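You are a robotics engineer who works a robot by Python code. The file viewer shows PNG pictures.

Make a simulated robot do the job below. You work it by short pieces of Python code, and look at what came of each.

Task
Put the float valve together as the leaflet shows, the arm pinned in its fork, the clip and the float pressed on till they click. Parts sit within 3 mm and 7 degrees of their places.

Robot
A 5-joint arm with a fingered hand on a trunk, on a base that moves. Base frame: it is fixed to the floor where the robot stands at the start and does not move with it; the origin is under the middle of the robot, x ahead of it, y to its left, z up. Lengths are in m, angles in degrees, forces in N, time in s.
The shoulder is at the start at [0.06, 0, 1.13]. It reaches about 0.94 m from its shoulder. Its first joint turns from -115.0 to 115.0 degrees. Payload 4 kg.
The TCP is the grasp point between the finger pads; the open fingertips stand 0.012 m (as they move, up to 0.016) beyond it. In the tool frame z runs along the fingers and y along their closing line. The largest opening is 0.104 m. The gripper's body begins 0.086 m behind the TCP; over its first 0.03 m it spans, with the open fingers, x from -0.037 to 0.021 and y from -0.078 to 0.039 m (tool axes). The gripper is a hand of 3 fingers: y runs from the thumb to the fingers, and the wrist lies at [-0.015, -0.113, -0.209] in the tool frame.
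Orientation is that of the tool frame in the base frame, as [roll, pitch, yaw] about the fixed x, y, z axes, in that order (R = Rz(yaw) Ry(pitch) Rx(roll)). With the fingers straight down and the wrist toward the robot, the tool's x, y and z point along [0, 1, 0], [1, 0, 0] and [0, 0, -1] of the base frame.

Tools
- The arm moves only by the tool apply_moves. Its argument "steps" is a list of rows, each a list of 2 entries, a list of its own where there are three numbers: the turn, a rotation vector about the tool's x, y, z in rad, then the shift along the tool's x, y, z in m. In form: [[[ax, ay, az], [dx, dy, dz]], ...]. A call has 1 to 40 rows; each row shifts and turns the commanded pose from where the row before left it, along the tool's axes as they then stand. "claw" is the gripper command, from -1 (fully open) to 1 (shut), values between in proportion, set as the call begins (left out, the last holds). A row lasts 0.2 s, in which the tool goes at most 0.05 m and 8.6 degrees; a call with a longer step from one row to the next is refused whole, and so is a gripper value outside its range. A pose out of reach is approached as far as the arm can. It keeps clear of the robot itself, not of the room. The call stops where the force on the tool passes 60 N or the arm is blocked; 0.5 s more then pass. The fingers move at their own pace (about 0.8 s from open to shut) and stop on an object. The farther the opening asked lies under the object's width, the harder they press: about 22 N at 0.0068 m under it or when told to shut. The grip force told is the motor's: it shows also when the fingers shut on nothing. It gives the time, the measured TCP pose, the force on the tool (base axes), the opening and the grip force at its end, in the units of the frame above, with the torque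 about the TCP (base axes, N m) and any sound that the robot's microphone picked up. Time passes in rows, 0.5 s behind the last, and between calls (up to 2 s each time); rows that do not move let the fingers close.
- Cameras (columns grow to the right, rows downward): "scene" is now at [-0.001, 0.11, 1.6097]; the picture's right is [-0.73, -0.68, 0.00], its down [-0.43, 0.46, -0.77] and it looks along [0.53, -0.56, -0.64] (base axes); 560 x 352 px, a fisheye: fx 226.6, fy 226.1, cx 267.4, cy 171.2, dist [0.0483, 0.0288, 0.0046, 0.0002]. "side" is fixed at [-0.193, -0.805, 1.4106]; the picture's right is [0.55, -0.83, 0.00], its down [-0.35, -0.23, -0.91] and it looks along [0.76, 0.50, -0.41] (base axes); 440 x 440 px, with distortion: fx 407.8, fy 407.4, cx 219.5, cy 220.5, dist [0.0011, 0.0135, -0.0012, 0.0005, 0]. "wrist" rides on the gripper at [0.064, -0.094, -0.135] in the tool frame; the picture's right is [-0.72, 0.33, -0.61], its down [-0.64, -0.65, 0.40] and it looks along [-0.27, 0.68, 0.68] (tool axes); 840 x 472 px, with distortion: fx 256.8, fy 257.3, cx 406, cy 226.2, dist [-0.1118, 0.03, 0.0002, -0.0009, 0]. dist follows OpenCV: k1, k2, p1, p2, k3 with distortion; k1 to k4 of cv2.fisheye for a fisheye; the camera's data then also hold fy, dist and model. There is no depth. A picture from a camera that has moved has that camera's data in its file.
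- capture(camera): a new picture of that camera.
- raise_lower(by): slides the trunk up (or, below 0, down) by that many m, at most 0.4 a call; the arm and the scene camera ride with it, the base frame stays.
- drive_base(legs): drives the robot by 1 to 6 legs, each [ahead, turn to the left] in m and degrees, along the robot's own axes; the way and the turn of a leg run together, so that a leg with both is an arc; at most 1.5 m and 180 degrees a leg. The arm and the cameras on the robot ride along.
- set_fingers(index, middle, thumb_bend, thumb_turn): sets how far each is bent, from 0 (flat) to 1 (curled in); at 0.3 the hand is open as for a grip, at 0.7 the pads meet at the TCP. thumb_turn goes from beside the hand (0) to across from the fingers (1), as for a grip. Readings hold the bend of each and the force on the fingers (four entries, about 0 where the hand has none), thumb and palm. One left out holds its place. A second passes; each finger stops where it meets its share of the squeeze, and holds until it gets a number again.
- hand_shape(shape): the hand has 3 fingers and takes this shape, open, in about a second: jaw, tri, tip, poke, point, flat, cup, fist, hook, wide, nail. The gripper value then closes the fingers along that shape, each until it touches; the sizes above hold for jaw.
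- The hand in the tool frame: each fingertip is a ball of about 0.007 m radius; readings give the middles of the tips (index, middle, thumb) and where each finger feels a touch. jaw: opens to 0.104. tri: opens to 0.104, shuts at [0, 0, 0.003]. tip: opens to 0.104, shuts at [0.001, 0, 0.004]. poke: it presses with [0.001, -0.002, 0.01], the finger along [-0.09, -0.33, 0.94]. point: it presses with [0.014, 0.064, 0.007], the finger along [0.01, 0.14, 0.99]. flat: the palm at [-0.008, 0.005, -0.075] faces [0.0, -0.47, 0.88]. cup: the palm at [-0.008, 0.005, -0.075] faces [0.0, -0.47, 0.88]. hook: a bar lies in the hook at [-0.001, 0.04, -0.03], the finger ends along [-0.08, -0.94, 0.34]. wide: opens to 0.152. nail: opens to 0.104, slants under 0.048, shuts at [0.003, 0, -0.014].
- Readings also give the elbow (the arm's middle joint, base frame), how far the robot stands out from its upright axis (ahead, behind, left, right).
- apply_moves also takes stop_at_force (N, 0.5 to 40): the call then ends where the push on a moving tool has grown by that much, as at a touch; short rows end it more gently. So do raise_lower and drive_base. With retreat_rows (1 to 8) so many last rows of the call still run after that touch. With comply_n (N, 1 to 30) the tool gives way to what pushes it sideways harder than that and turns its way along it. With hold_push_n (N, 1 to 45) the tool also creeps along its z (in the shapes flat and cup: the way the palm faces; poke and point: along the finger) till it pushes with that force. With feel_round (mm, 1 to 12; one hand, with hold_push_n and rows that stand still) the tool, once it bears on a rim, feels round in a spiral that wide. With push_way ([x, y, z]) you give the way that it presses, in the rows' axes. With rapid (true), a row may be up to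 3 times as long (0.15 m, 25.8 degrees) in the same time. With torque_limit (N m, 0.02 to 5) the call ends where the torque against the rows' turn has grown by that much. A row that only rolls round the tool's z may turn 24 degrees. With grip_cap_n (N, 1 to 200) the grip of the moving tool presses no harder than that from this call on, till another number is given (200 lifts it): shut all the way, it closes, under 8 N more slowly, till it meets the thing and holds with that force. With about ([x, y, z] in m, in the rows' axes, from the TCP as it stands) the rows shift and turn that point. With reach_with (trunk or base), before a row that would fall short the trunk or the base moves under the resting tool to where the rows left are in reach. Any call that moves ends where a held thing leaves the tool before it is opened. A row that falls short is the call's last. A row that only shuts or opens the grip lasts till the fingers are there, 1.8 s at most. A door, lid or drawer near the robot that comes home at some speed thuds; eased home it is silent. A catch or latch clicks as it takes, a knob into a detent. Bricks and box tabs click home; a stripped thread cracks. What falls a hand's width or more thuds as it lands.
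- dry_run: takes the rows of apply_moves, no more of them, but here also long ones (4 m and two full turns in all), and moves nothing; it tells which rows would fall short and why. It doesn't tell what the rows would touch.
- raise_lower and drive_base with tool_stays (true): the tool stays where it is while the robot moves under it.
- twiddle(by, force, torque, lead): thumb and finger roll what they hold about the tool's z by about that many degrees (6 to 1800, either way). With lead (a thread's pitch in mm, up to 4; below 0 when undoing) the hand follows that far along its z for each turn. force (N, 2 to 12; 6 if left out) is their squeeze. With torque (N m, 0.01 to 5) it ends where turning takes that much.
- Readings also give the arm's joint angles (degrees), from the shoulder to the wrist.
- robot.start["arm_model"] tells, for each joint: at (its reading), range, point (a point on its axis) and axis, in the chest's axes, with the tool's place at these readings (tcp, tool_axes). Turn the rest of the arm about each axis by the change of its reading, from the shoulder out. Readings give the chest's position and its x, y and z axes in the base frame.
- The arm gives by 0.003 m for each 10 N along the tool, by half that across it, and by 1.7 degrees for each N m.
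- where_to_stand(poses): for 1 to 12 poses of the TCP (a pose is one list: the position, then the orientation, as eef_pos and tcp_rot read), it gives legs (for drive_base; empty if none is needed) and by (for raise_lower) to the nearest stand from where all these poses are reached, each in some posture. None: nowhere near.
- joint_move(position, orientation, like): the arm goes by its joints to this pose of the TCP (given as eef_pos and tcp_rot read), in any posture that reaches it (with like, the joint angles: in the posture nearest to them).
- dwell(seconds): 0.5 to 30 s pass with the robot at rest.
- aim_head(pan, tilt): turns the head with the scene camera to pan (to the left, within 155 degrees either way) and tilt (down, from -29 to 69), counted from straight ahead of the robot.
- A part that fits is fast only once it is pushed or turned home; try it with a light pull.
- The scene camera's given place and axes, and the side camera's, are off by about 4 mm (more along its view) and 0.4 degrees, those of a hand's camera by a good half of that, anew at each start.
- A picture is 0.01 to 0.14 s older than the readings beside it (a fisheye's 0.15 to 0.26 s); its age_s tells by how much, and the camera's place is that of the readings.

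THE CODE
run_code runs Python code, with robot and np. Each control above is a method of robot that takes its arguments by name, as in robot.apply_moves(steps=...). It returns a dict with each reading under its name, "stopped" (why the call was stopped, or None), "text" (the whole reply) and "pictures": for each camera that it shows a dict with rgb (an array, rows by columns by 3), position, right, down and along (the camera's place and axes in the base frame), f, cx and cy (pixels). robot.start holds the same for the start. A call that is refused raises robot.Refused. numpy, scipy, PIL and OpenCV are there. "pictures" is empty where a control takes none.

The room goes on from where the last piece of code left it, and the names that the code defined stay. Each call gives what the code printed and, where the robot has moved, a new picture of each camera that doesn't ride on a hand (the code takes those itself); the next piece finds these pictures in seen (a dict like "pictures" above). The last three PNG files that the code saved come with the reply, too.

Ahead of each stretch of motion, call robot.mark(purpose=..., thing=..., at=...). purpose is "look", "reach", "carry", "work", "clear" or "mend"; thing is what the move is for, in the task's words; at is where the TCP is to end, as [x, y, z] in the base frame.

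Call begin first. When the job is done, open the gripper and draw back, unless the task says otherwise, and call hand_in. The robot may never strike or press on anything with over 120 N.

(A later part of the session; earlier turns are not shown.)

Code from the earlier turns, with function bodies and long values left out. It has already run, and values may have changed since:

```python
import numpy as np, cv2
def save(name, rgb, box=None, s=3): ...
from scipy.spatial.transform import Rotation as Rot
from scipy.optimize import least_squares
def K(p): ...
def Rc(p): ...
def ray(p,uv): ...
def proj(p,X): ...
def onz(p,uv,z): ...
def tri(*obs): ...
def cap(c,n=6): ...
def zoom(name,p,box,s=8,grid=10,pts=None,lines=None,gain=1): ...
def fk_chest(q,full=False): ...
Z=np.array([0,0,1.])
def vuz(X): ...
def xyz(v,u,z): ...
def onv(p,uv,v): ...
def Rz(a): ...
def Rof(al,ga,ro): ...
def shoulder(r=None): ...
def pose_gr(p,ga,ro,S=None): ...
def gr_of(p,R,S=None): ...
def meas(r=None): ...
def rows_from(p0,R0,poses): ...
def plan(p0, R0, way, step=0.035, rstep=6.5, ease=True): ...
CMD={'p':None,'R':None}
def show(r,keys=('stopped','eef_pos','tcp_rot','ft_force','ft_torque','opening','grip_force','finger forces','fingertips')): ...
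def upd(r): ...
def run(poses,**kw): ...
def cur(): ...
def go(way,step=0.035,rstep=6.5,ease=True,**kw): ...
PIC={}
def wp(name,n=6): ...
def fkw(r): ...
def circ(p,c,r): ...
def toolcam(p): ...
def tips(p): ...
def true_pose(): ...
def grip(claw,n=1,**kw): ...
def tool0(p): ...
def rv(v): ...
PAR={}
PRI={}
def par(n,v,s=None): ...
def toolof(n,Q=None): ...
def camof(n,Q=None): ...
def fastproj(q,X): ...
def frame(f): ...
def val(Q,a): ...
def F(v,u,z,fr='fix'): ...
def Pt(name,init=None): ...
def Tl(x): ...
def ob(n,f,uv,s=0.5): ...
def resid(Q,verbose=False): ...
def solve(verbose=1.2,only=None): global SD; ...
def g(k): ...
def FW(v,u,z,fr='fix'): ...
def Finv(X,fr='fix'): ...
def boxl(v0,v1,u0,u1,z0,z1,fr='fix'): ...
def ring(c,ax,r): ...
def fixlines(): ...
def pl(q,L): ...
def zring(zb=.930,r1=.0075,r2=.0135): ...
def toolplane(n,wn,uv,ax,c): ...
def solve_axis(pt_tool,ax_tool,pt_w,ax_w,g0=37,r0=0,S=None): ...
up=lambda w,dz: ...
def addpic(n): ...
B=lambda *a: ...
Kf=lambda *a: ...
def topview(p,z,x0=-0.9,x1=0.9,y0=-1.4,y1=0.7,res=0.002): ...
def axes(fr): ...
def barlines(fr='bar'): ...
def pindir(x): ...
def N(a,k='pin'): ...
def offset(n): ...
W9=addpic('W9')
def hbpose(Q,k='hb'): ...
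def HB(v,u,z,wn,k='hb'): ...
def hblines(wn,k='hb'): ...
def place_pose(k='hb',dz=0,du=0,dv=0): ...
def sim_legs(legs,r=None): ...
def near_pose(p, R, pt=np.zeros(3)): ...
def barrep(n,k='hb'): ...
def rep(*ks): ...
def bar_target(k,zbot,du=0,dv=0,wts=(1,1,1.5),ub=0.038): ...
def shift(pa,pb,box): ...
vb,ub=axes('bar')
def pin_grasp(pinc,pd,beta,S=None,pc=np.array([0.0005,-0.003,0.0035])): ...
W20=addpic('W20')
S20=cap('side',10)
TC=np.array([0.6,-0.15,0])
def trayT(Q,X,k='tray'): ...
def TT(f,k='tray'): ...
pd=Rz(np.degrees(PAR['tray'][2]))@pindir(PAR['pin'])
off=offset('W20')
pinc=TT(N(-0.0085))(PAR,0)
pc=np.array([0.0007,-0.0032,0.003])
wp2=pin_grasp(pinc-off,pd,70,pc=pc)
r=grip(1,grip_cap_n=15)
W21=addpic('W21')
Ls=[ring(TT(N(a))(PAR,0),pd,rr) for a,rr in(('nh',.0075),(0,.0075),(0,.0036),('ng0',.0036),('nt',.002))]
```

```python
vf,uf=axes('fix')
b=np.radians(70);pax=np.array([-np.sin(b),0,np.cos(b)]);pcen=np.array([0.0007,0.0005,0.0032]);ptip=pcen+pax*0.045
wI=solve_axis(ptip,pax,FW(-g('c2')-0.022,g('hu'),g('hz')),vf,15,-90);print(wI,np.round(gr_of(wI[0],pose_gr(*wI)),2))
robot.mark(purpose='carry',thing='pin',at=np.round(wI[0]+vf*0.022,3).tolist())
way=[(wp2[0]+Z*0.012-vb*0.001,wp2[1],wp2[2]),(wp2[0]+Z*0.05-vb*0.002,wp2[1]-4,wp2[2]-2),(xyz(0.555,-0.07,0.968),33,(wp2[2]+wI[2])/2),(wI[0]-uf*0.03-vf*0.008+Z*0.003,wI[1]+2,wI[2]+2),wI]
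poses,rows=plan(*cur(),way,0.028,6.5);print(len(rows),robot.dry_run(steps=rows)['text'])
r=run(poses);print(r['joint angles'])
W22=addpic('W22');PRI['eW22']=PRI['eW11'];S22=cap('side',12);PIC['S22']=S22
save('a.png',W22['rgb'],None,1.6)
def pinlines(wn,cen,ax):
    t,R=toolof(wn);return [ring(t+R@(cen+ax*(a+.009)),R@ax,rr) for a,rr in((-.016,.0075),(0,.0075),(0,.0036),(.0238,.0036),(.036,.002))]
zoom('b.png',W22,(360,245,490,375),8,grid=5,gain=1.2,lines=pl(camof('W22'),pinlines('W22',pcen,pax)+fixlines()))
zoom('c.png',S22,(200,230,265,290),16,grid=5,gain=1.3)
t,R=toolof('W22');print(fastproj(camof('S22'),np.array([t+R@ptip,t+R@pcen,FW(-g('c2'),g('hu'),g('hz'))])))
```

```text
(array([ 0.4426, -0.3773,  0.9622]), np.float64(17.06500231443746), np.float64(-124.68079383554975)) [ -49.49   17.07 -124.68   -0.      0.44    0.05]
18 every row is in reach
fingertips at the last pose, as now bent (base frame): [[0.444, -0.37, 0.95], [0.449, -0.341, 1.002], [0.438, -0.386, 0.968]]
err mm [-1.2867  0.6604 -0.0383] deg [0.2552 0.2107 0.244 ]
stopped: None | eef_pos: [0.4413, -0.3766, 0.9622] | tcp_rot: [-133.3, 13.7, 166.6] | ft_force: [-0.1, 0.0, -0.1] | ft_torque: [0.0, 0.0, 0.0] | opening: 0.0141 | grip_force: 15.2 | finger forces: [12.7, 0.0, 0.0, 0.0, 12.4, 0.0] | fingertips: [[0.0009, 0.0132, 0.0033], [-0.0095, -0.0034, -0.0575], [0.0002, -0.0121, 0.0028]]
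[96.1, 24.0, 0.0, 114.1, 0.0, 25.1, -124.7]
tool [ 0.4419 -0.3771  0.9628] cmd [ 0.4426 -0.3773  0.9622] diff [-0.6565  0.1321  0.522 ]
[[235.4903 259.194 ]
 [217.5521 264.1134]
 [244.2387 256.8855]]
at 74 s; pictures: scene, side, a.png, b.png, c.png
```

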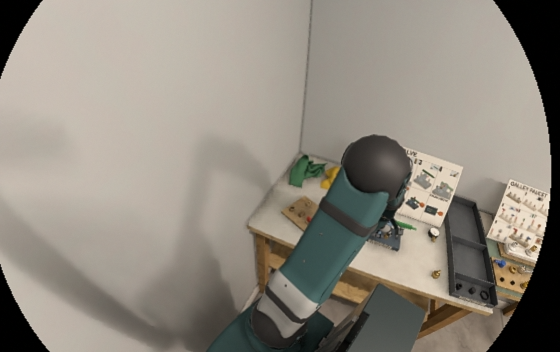

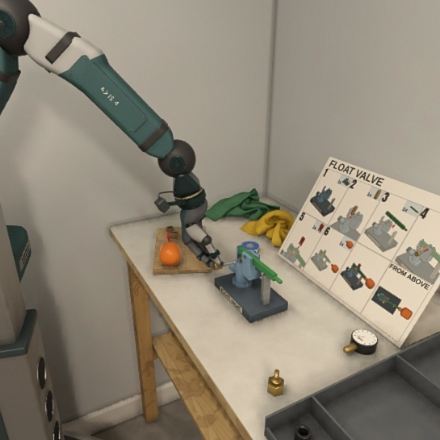

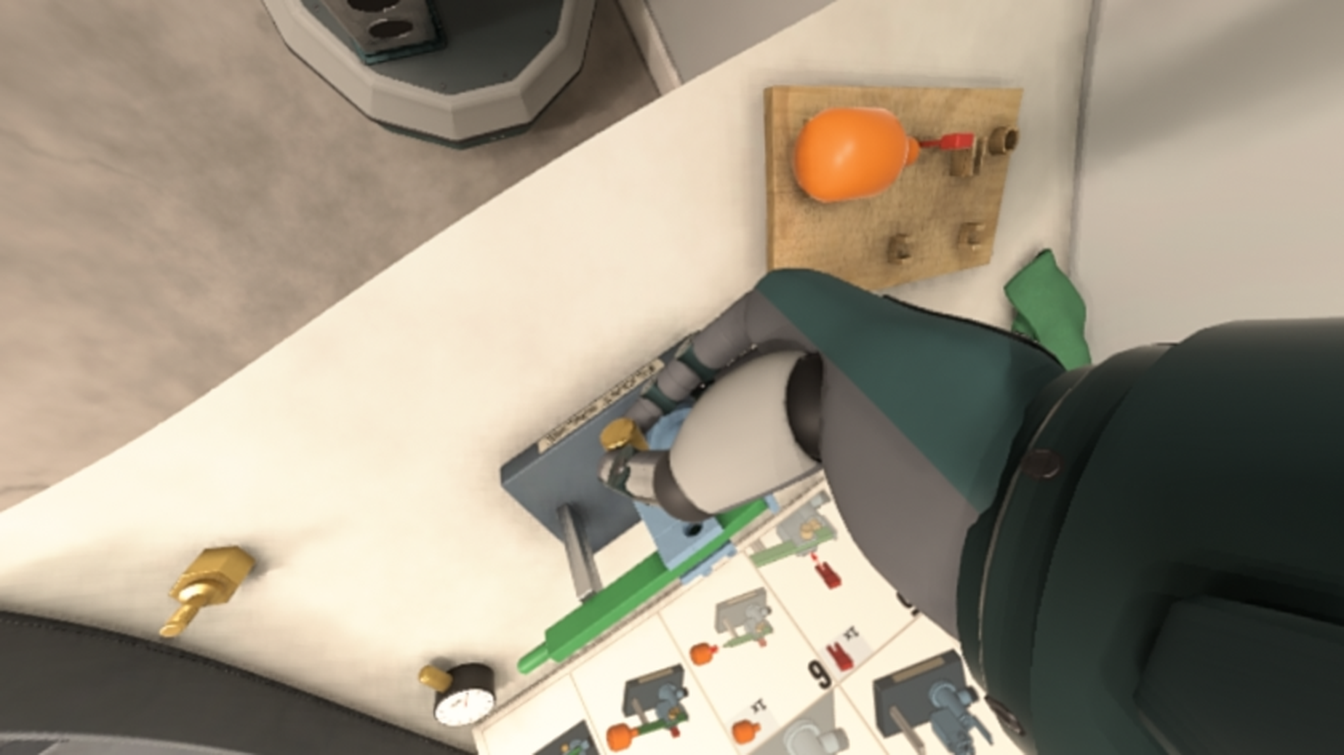

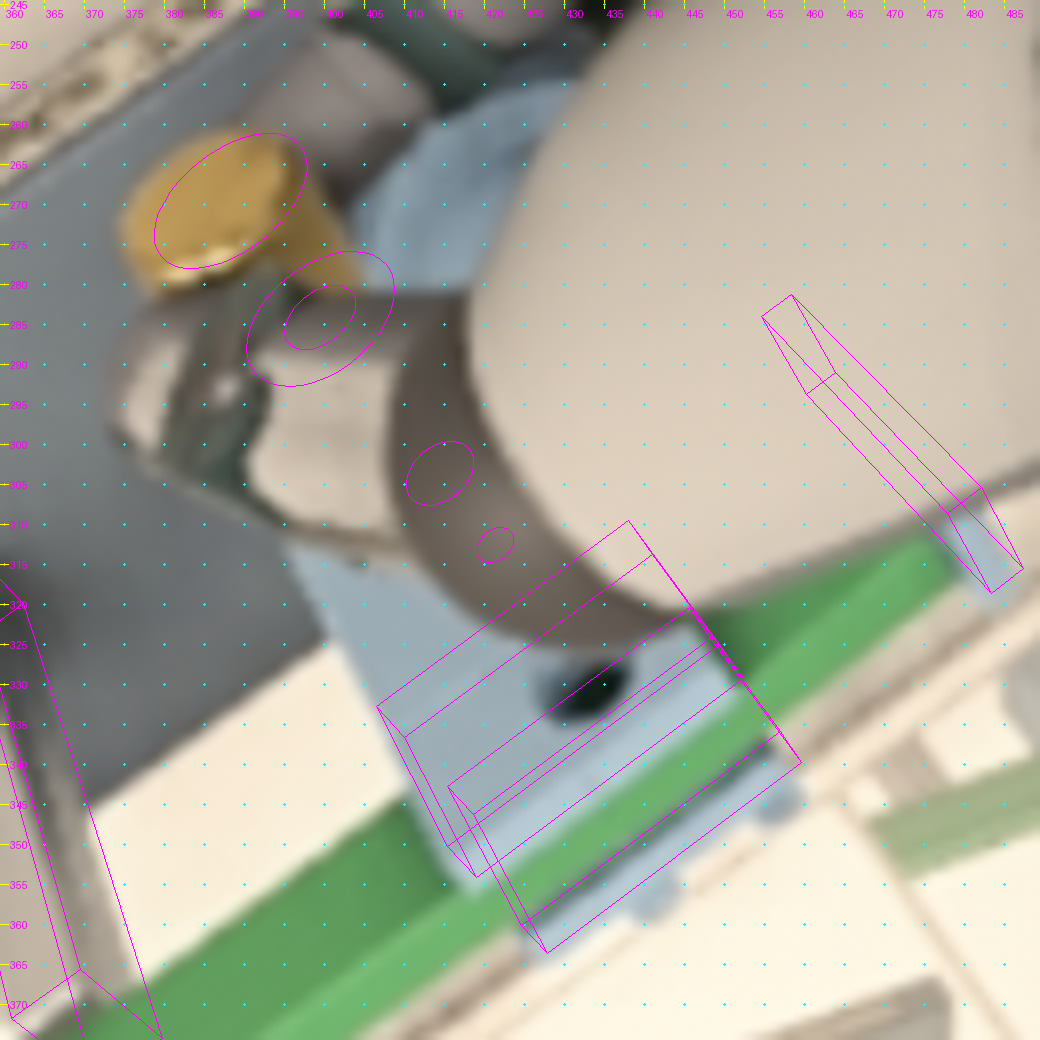

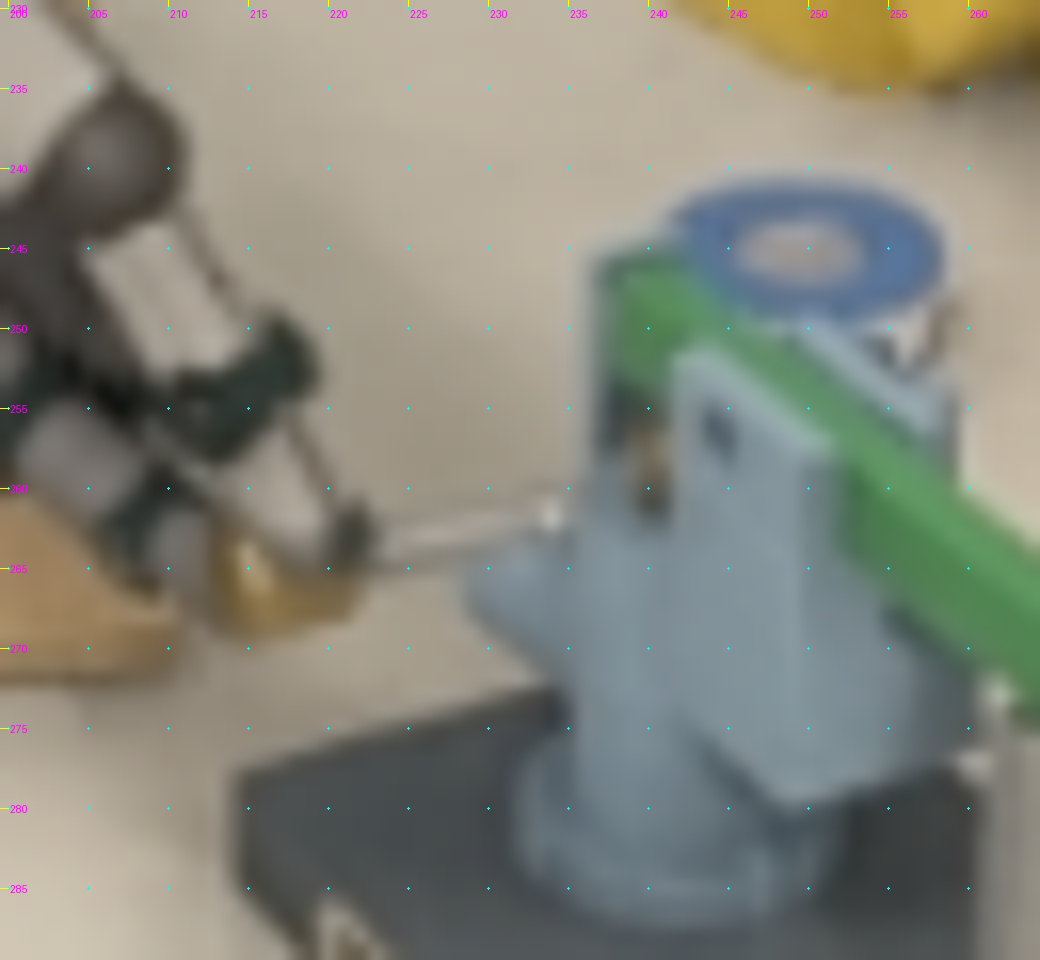

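```python
S22=cap('side',30);PIC['S22']=S22
W22b=cap('wrist',20);W22['rgb']=W22b['rgb']
A_=S22['rgb'].astype(float);B_=S20['rgb'].astype(float)
gk=A_[300:330,150:200].mean((0,1))/B_[300:330,150:200].mean((0,1));print(gk)
D=np.clip(128+2.5*(A_-B_*gk),0,255).astype(np.uint8)
zoom('a.png',D,(208,250,244,274),30,grid=2)
sub=A_[250:274,208:244];E=np.clip((A_-90)*2.2,0,255).astype(np.uint8)
zoom('b.png',E,(208,250,244,274),30,grid=2)
zoom('c.png',W22,(368,252,412,292),26,grid=2,gain=1.2)
print(r['text'])
```

```text
[0.9973 0.9972 0.997 ]
time: 73.7
eef_pos: [0.4413, -0.3766, 0.9622]
tcp_rot: [-133.3, 13.7, 166.6]
ft_force: [-0.1, 0.0, -0.1]
ft_torque: [0.0, 0.0, 0.0]
opening: 0.0141
grip_force: 15.2
shape: tip
bend: [0.66, 1.0, 0.66, 1.0]
finger forces: [12.7, 0.0, 0.0, 0.0, 12.4, 0.0]
fingertips: [[0.0009, 0.0132, 0.0033], [-0.0095, -0.0034, -0.0575], [0.0002, -0.0121, 0.0028]]
touch: [[0.0021, 0.0085, 0.0044], -, [0.0009, -0.0073, 0.0046]]
joint angles: [96.1, 24.0, 0.0, 114.1, 0.0, 25.1, -124.7]
elbow: [0.2489, -0.0924, 1.4247]
joints allow a turn about the tool's z of: [0.0, 0.0]
trunk travel left (down, up): [-0.643, 0.347]
robot x, y, heading: [0.0968, -0.0041, 47.2]
stands out: [0.286, 0.286, 0.326, 0.521]
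chest position: [0.0976, -0.0071, 1.1301]
chest axes: [[0.685, 0.7286, 0.0], [-0.7286, 0.685, 0.0], [0.0, 0.0, 1.0]]
head pan, tilt: [-46.9, 39.5]
at 74 s; pictures: a.png, b.png, c.png
```

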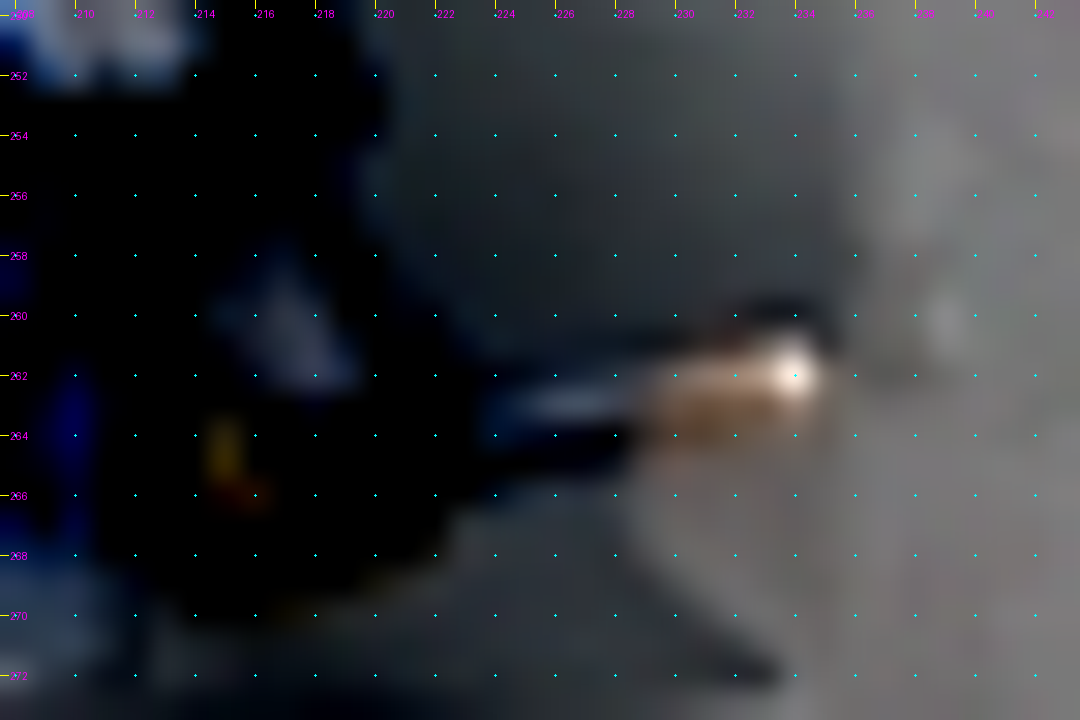

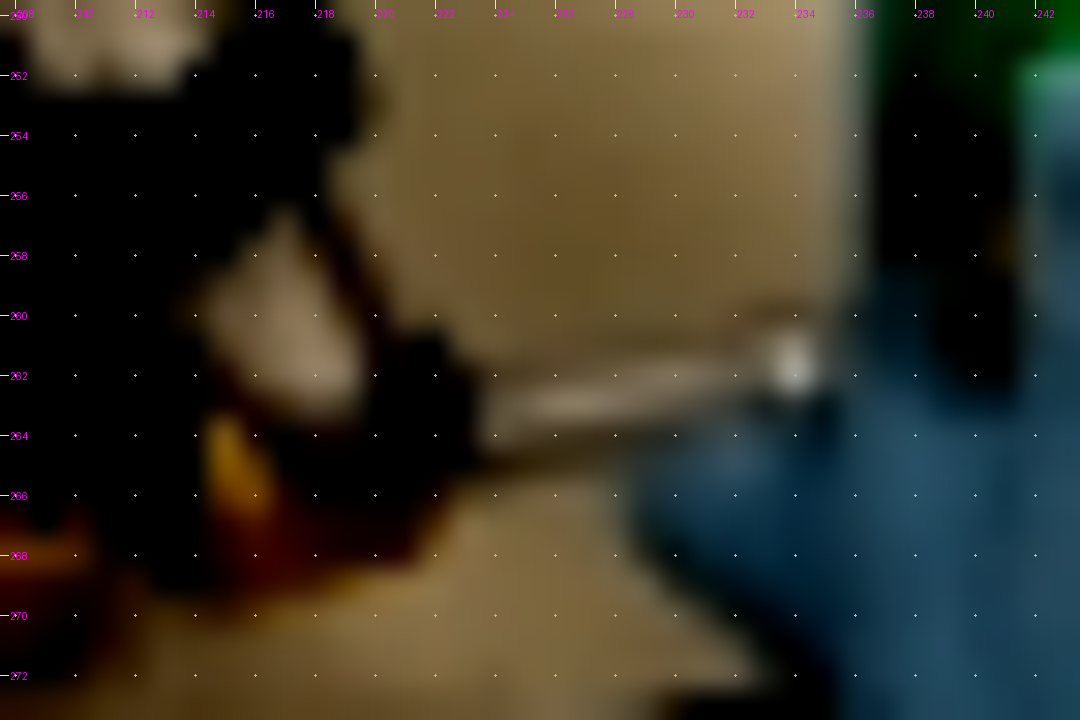

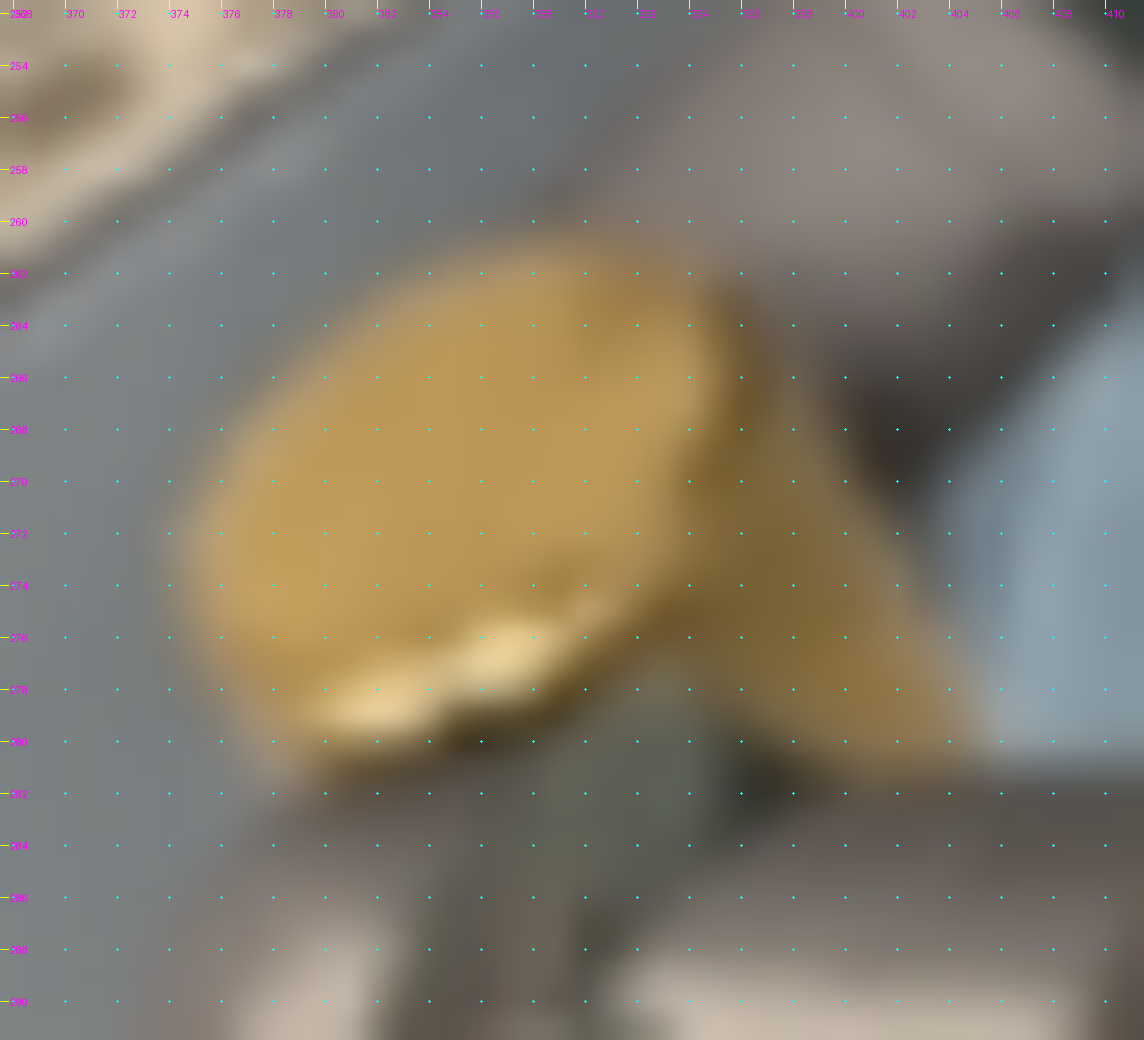

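```python
for a,uv,s in [(('-c2','hu','hz'),(432.5,330.5),.7),(('-c2','cu1','zc'),(415.7,352),1),(('-c1','cu1','zc'),(418.5,356),.7),(('c2','cu1','zc'),(427,365),.6),(('-c2','cu0','zc'),(448.5,326),1),(('-c1','cu0','zc'),(451.5,330.7),.8),(('sw','s1','zs'),(484,320),.7),(('-bw','u1','zb'),(313.5,302.5),1.2)]: ob('W22',F(*a),uv,s)
solve(verbose=2,only=['eW22']);rep('eW22')
def sil_dist(q,c0,c1,rad,uvs):
    # signed pixel distance of points from the outline of a finite cylinder
    ax=c1-c0;P_=np.vstack([fastproj(q,ring2(c0,ax,rad)),fastproj(q,ring2(c1,ax,rad))])
    th=np.linspace(0,2*np.pi,360,endpoint=False);n=np.c_[np.cos(th),np.sin(th)];h=(P_@n.T).max(0)
    return (np.array(uvs)@n.T-h).max(1)
def ring2(c,ax,r):
    ax=ax/np.linalg.norm(ax);e1=np.cross(ax,[0.3,0.5,0.81]);e1/=np.linalg.norm(e1);e2=np.cross(ax,e1);t=np.linspace(0,2*np.pi,120)
    return c+r*(np.outer(np.cos(t),e1)+np.outer(np.sin(t),e2))
for rad in(.0075,.0078,.008): print(rad,np.round(sil_dist(camof('W20'),TT(N('nh'))(PAR,0),TT(N(0))(PAR,0),rad,[(334,280),(340,270.5),(347,266.3),(351,267.5),(357,274.5),(363,281.5),(338,286),(345,293)]),2))
def linedist(q,a,b,uvs):
    p=fastproj(q,np.array([a,b]));d=(p[1]-p[0])/np.linalg.norm(p[1]-p[0]);return (np.array(uvs)-p[0])@np.array([-d[1],d[0]])
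def pinfit(wn,sn,wpts,sline,sbot,stipx,x0=None,soff=(0,0)):
    t,R=toolof(wn);qw=camof(wn);qs=camof(sn)
    def un(x):
        ax=np.array([-np.sin(x[3])*np.cos(x[4]),np.sin(x[4]),np.cos(x[3])*np.cos(x[4])]);return x[:3],ax
    def f(x):
        c,ax=un(x);C=t+R@c;A=R@ax;rad=x[5]
        o=[sil_dist(qw,C-A*.007,C+A*.009,rad,wpts)/.35,linedist(qs,C,C+A*.045,np.array(sline)+soff)/.3]
        if sbot: o.append(sil_dist(qs,C-A*.007,C+A*.009,rad,np.array(sbot)+soff)/.5)
        o.append([(fastproj(qs,(C+A*.045)[None])[0,0]-stipx-soff[0])/.6,(c[1]-.0005)/.0007,(rad-.0078)/.0002,(x[4])/.08,(c[0]-.001)/.002])
        return np.concatenate(o)
    s=least_squares(f,np.r_[pcen,np.radians(70),0,.0078] if x0 is None else x0,x_scale=[1e-3]*3+[.02,.02,1e-3],diff_step=None)
    c,ax=un(s.x);Cv=np.linalg.inv(s.jac.T@s.jac)
    tipf=lambda x:Finv(t+R@(un(x)[0]+un(x)[1]*.045))
    J=np.array([(tipf(s.x+np.eye(6)[i]*1e-5)-tipf(s.x))/1e-5 for i in range(6)]).T
    print('centre',c*1000,'beta,skew',np.degrees(s.x[3:5]),'rad',s.x[5],'res',np.round(s.fun,1))
    o,M=frame(PAR['fix']);print('tip',tipf(s.x)*1000,'sd',np.sqrt(np.diag(J@Cv@J.T))*1000,'dir',M.T@R@ax,'head',Finv(t+R@c)*1000)
    return c,ax,s.x
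print('side residual of hole',fastproj(camof('S22'),FW(-g('c2'),g('hu'),g('hz'))[None]))
wpts=[(374.3,273),(376,268),(380,264),(385,261.3),(390,260.2),(394,261),(397,264.5),(400,270),(403,275),(405.7,279.5),(375.3,277.5),(377.7,281)]
c22,ax22,x22=pinfit('W22','S22',wpts,[(226,263.3),(230,262.6),(233.5,261.8)],[(214.5,269.8),(218,269.2),(221.5,268.5),(212.5,266)],235.3)
zoom('c.png',W22,(368,252,412,292),26,grid=0,gain=1.2,lines=pl(camof('W22'),pinlines('W22',c22,ax22)))
zoom('b.png',S22,(205,245,255,275),22,grid=0,gain=1.2,lines=pl(camof('S22'),pinlines('W22',c22,ax22)+[ring(FW(-g('c2'),g('hu'),g('hz')),vf,.005)]+[circ3 for circ3 in []]))
```

```text
W11 Ttc3 [-1.1 -1.7]
cost 143.0149074900811 879
eW22 [-0.2  1.3 -0.3  0.   0.5  0.2]±[0.5 0.4 0.4 2.  2.1 2. ]
0.0075 [0.84 0.58 1.09 0.91 0.41 0.09 0.85 1.02]
0.0078 [ 0.53  0.4   0.82  0.5   0.02 -0.29  0.43  0.6 ]
0.008 [ 0.33  0.27  0.64  0.23 -0.24 -0.54  0.15  0.32]
side residual of hole [[244.2387 256.8855]]
centre [2.4484 0.1436 5.394 ] beta,skew [66.8675 -0.2824] rad 0.008324801508529284 res [-0.5  0.5  0.1 -0.3 -0.2  0.7  1.4 -0.  -0.6  0.2  0.7  1.1 -0.3  0.2  0.   0.3  0.2  0.4  0.4  0.3 -0.5  2.6 -0.1  0.7]
tip [-36.3773  29.3805 956.3851] sd [0.3921 0.5906 0.6905] dir [ 0.9985  0.0382 -0.0403] head [-81.3077  27.6597 958.2005]
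at 74 s; pictures: c.png, b.png
```

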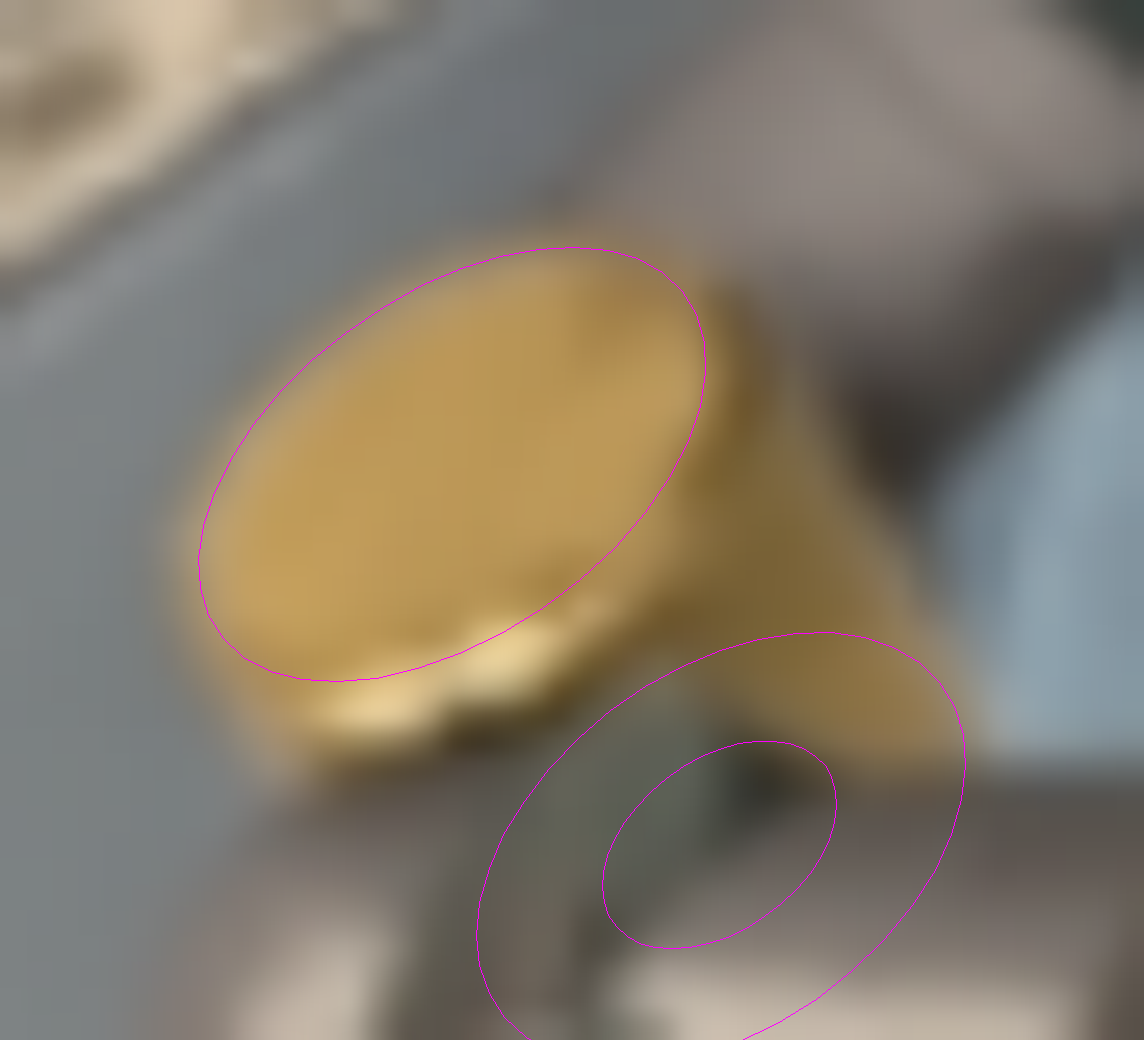

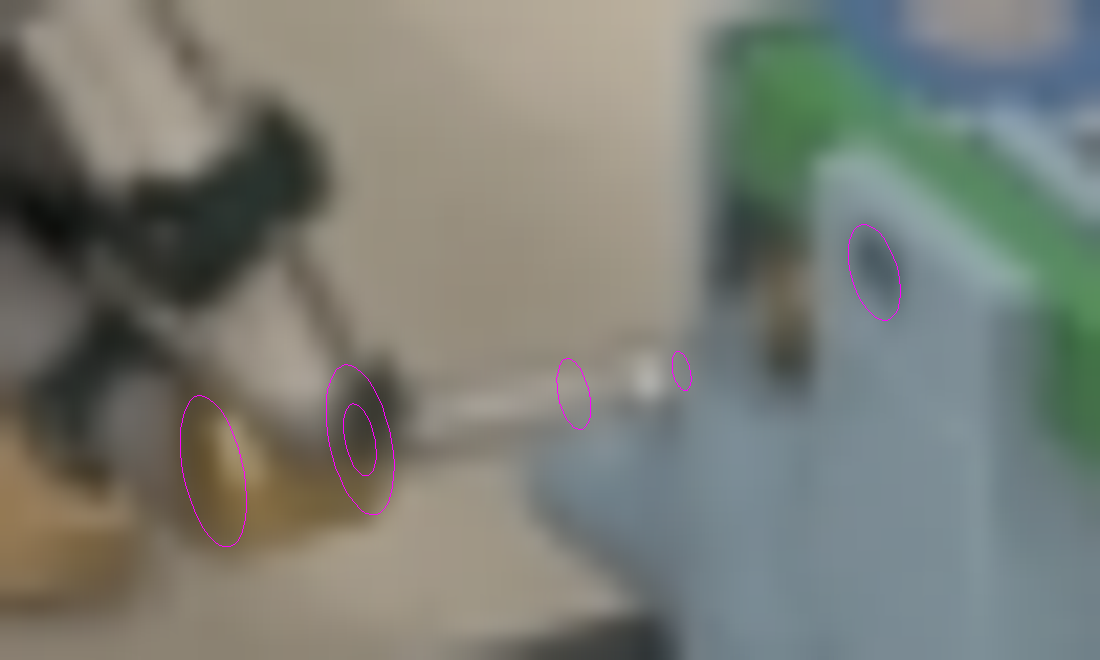

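```python
off=offset('W22');print(off*1000)
Roff=toolof('W22')[1]@CMD['R'].T;print(np.degrees(Rot.from_matrix(Roff).as_rotvec()))
def pinw(depth,c=None,ax=None,du=0,dz=0):
    c=c22 if c is None else c;ax=ax22 if ax is None else ax
    return solve_axis(c+ax*.045,ax,FW(-g('c2')+depth,g('hu')+du,g('hz')+dz)-off,vf,17,-124)
r=go([pinw(-0.012),pinw(-0.003)],step=0.008)
W23=addpic('W23');PRI['eW23']=PRI['eW11'];S23=cap('side',30);PIC['S23']=S23
W23['rgb']=cap('wrist',20)['rgb']
zoom('a.png',W23,(360,245,490,375),8,grid=5,gain=1.2)
zoom('b.png',S23,(215,243,255,271),27,grid=2,gain=1.2)
zoom('c.png',W23,(368,252,412,292),26,grid=2,gain=1.2)
print(shift(W22,W23,(374,262,398,278)))
t,R=toolof('W23');print(fastproj(camof('S23'),np.array([t+R@(c22+ax22*a) for a in(0,.015,.025,.035,.045)])))
```

```text
[-0.8546  1.3908  0.2375]
[0.2484 0.2054 0.2226]
err mm [-1.1668  0.6756 -0.1417] deg [0.2795 0.1674 0.0499]
stopped: None | eef_pos: [0.4606, -0.3852, 0.9634] | tcp_rot: [-131.5, 15.3, 169.3] | ft_force: [0.3, 0.2, 0.0] | ft_torque: [0.0, 0.01, 0.01] | opening: 0.0141 | grip_force: 14.8 | finger forces: [12.7, 0.0, 0.0, 0.0, 12.5, 0.0] | fingertips: [[0.0009, 0.0132, 0.0033], [-0.0095, -0.0034, -0.0575], [0.0002, -0.0121, 0.0028]]
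tool [ 0.4605 -0.386   0.9634] cmd [ 0.4618 -0.3859  0.9635] diff [-1.2394 -0.0832 -0.111 ]
(array([0.0011, 0.0745]), 0.98)
[[225.9202 262.4892]
 [231.88   260.8587]
 [235.8051 259.7847]
 [239.6926 258.721 ]
 [243.5428 257.6674]]
at 75 s; pictures: scene, side, a.png, b.png, c.png
```

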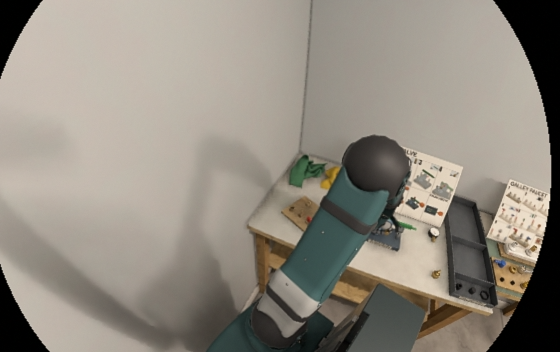

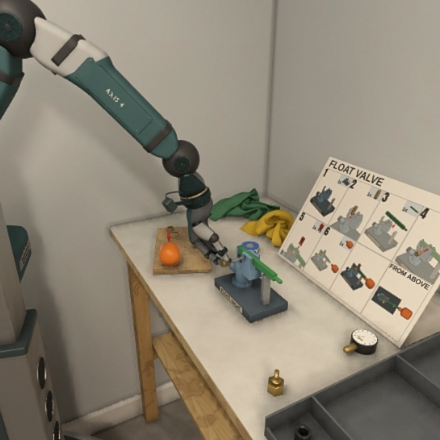

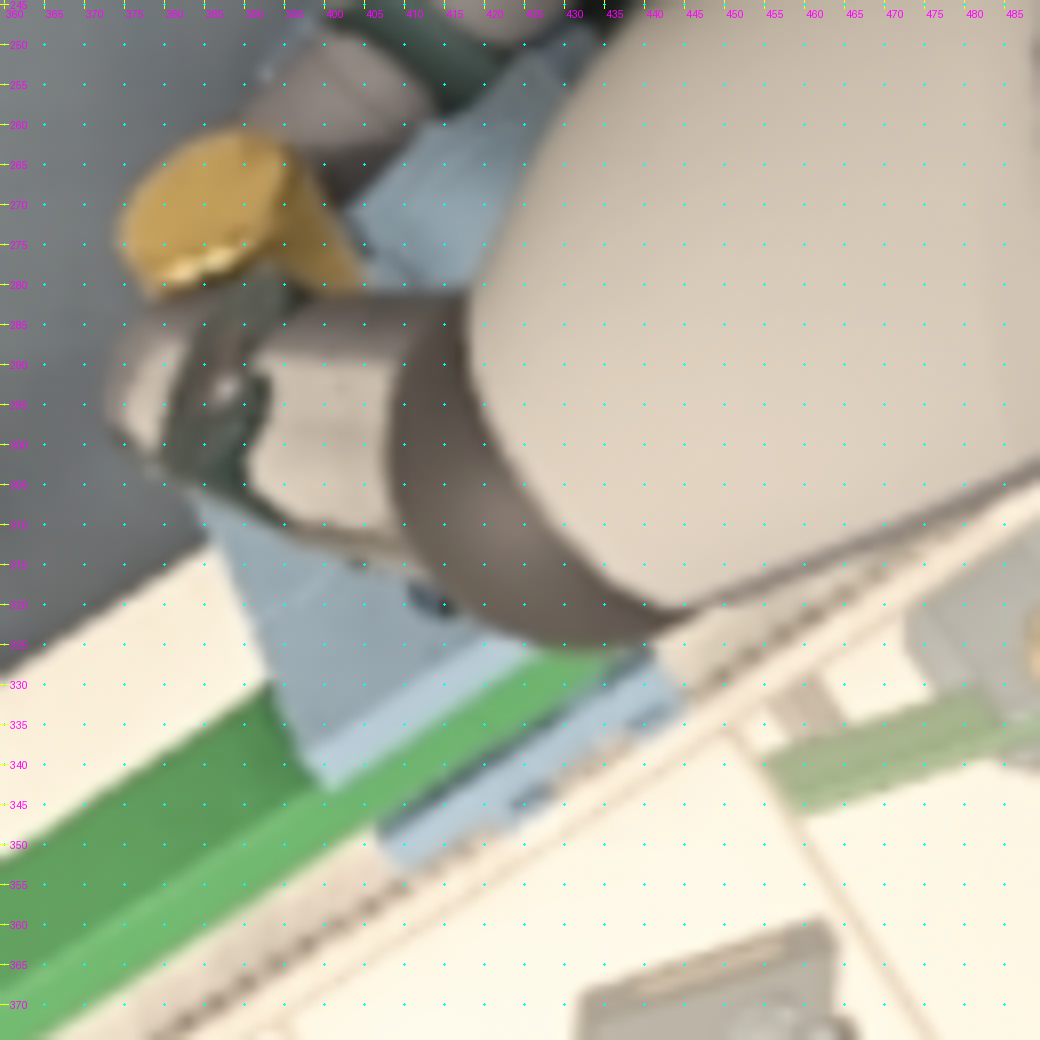

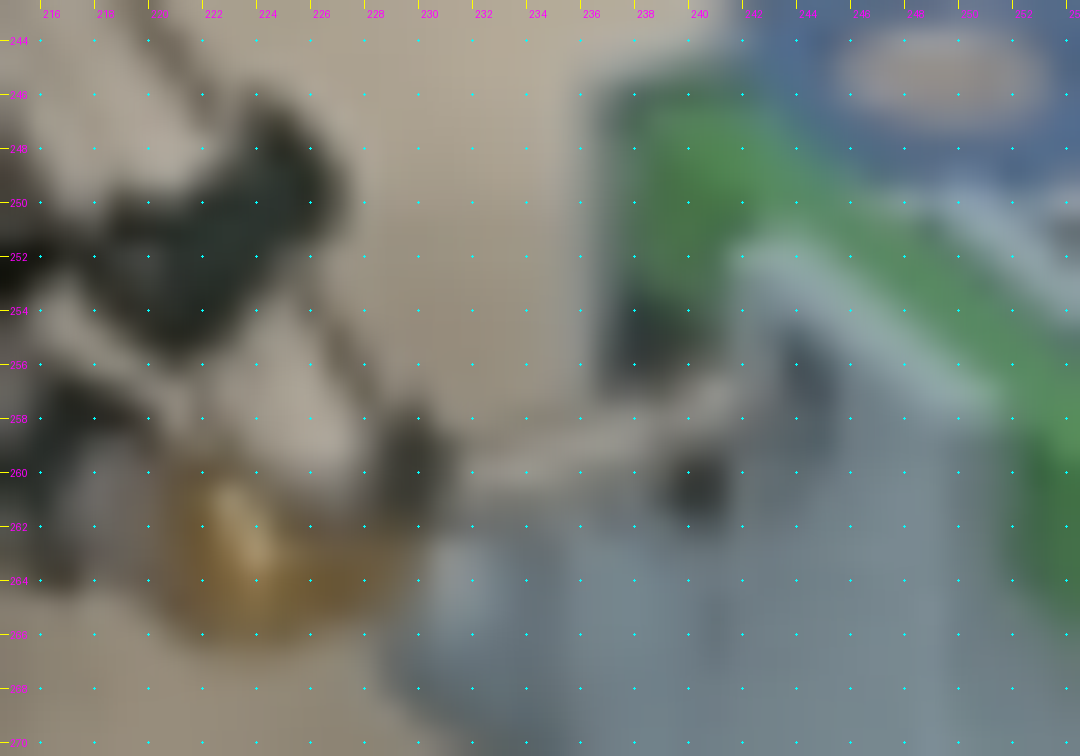

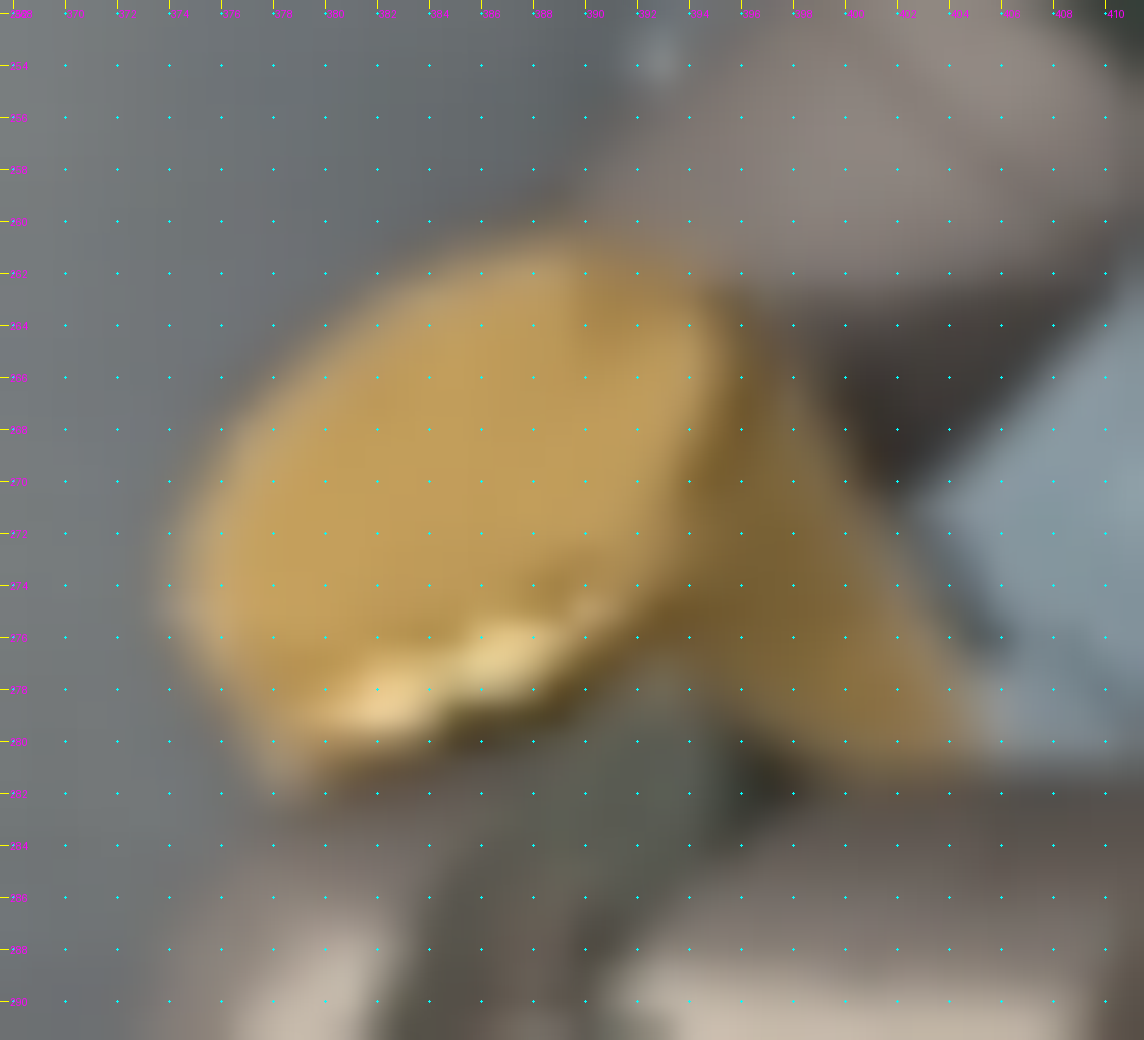

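```python
robot.mark(purpose='work',thing='pin',at=np.round(pinw(0.036)[0],3).tolist())
r=go([pinw(0.008),pinw(0.022),pinw(0.038)],step=0.003,ease=False,stop_at_force=4)
print(r['text'])
W24=addpic('W24');PRI['eW24']=PRI['eW11'];S24=cap('side',20);PIC['S24']=S24
zoom('a.png',W24,(330,225,470,365),8,grid=5,gain=1.2)
zoom('b.png',S24,(215,235,275,280),18,grid=5,gain=1.2)
t,R=toolof('W24');print('tip',Finv(t+R@(c22+ax22*.045))*1000,'head front',Finv(t+R@(c22+ax22*.009))*1000)
```

```text
err mm [-5.7294  3.1957 -1.0813] deg [0.045  0.1731 0.2313]
stopped: stopped in row 14: the force on the tool changed by as much as was asked; the commanded pose now lies on the row's line, as far along as the tool got | eef_pos: [0.4922, -0.402, 0.9625] | tcp_rot: [-131.8, 15.5, 169.4] | ft_force: [0.8, -0.2, -0.3] | ft_torque: [0.01, -0.02, 0.01] | opening: 0.0138 | grip_force: 15.7 | finger forces: [12.7, 0.0, 0.0, 0.0, 11.8, 0.1] | fingertips: [[0.0001, 0.0126, 0.0028], [-0.0095, -0.0034, -0.0575], [0.002, -0.0107, 0.003]]
time: 78.0
eef_pos: [0.4922, -0.402, 0.9625]
tcp_rot: [-131.8, 15.5, 169.4]
ft_force: [0.8, -0.2, -0.3]
ft_torque: [0.01, -0.02, 0.01]
opening: 0.0138
grip_force: 15.7
shape: tip
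bend: [0.65, 1.0, 0.67, 1.0]
finger forces: [12.7, 0.0, 0.0, 0.0, 11.8, 0.1]
fingertips: [[0.0001, 0.0126, 0.0028], [-0.0095, -0.0034, -0.0575], [0.002, -0.0107, 0.003]]
touch: [[0.0011, 0.01, 0.0043], -, [0.0029, -0.0059, 0.0033]]
joint angles: [93.9, 29.7, 0.0, 105.2, 0.0, 26.1, -125.1]
elbow: [0.2708, -0.1092, 1.4053]
joints allow a turn about the tool's z of: [0.0, 0.0]
trunk travel left (down, up): [-0.643, 0.347]
robot x, y, heading: [0.0968, -0.0041, 47.2]
stands out: [0.286, 0.286, 0.326, 0.574]
chest position: [0.0977, -0.0072, 1.1301]
chest axes: [[0.685, 0.7286, -0.0001], [-0.7286, 0.685, 0.0002], [0.0002, -0.0001, 1.0]]
head pan, tilt: [-46.9, 39.5]
stopped in row 14: the force on the tool changed by as much as was asked; the commanded pose now lies on the row's line, as far along as the tool got
tool [ 0.4921 -0.4024  0.9624] cmd None diff None
tip [ 20.9391  27.2805 958.0285] head front [-15.0603  27.4527 958.142 ]
at 78 s; pictures: scene, side, a.png, b.png
```

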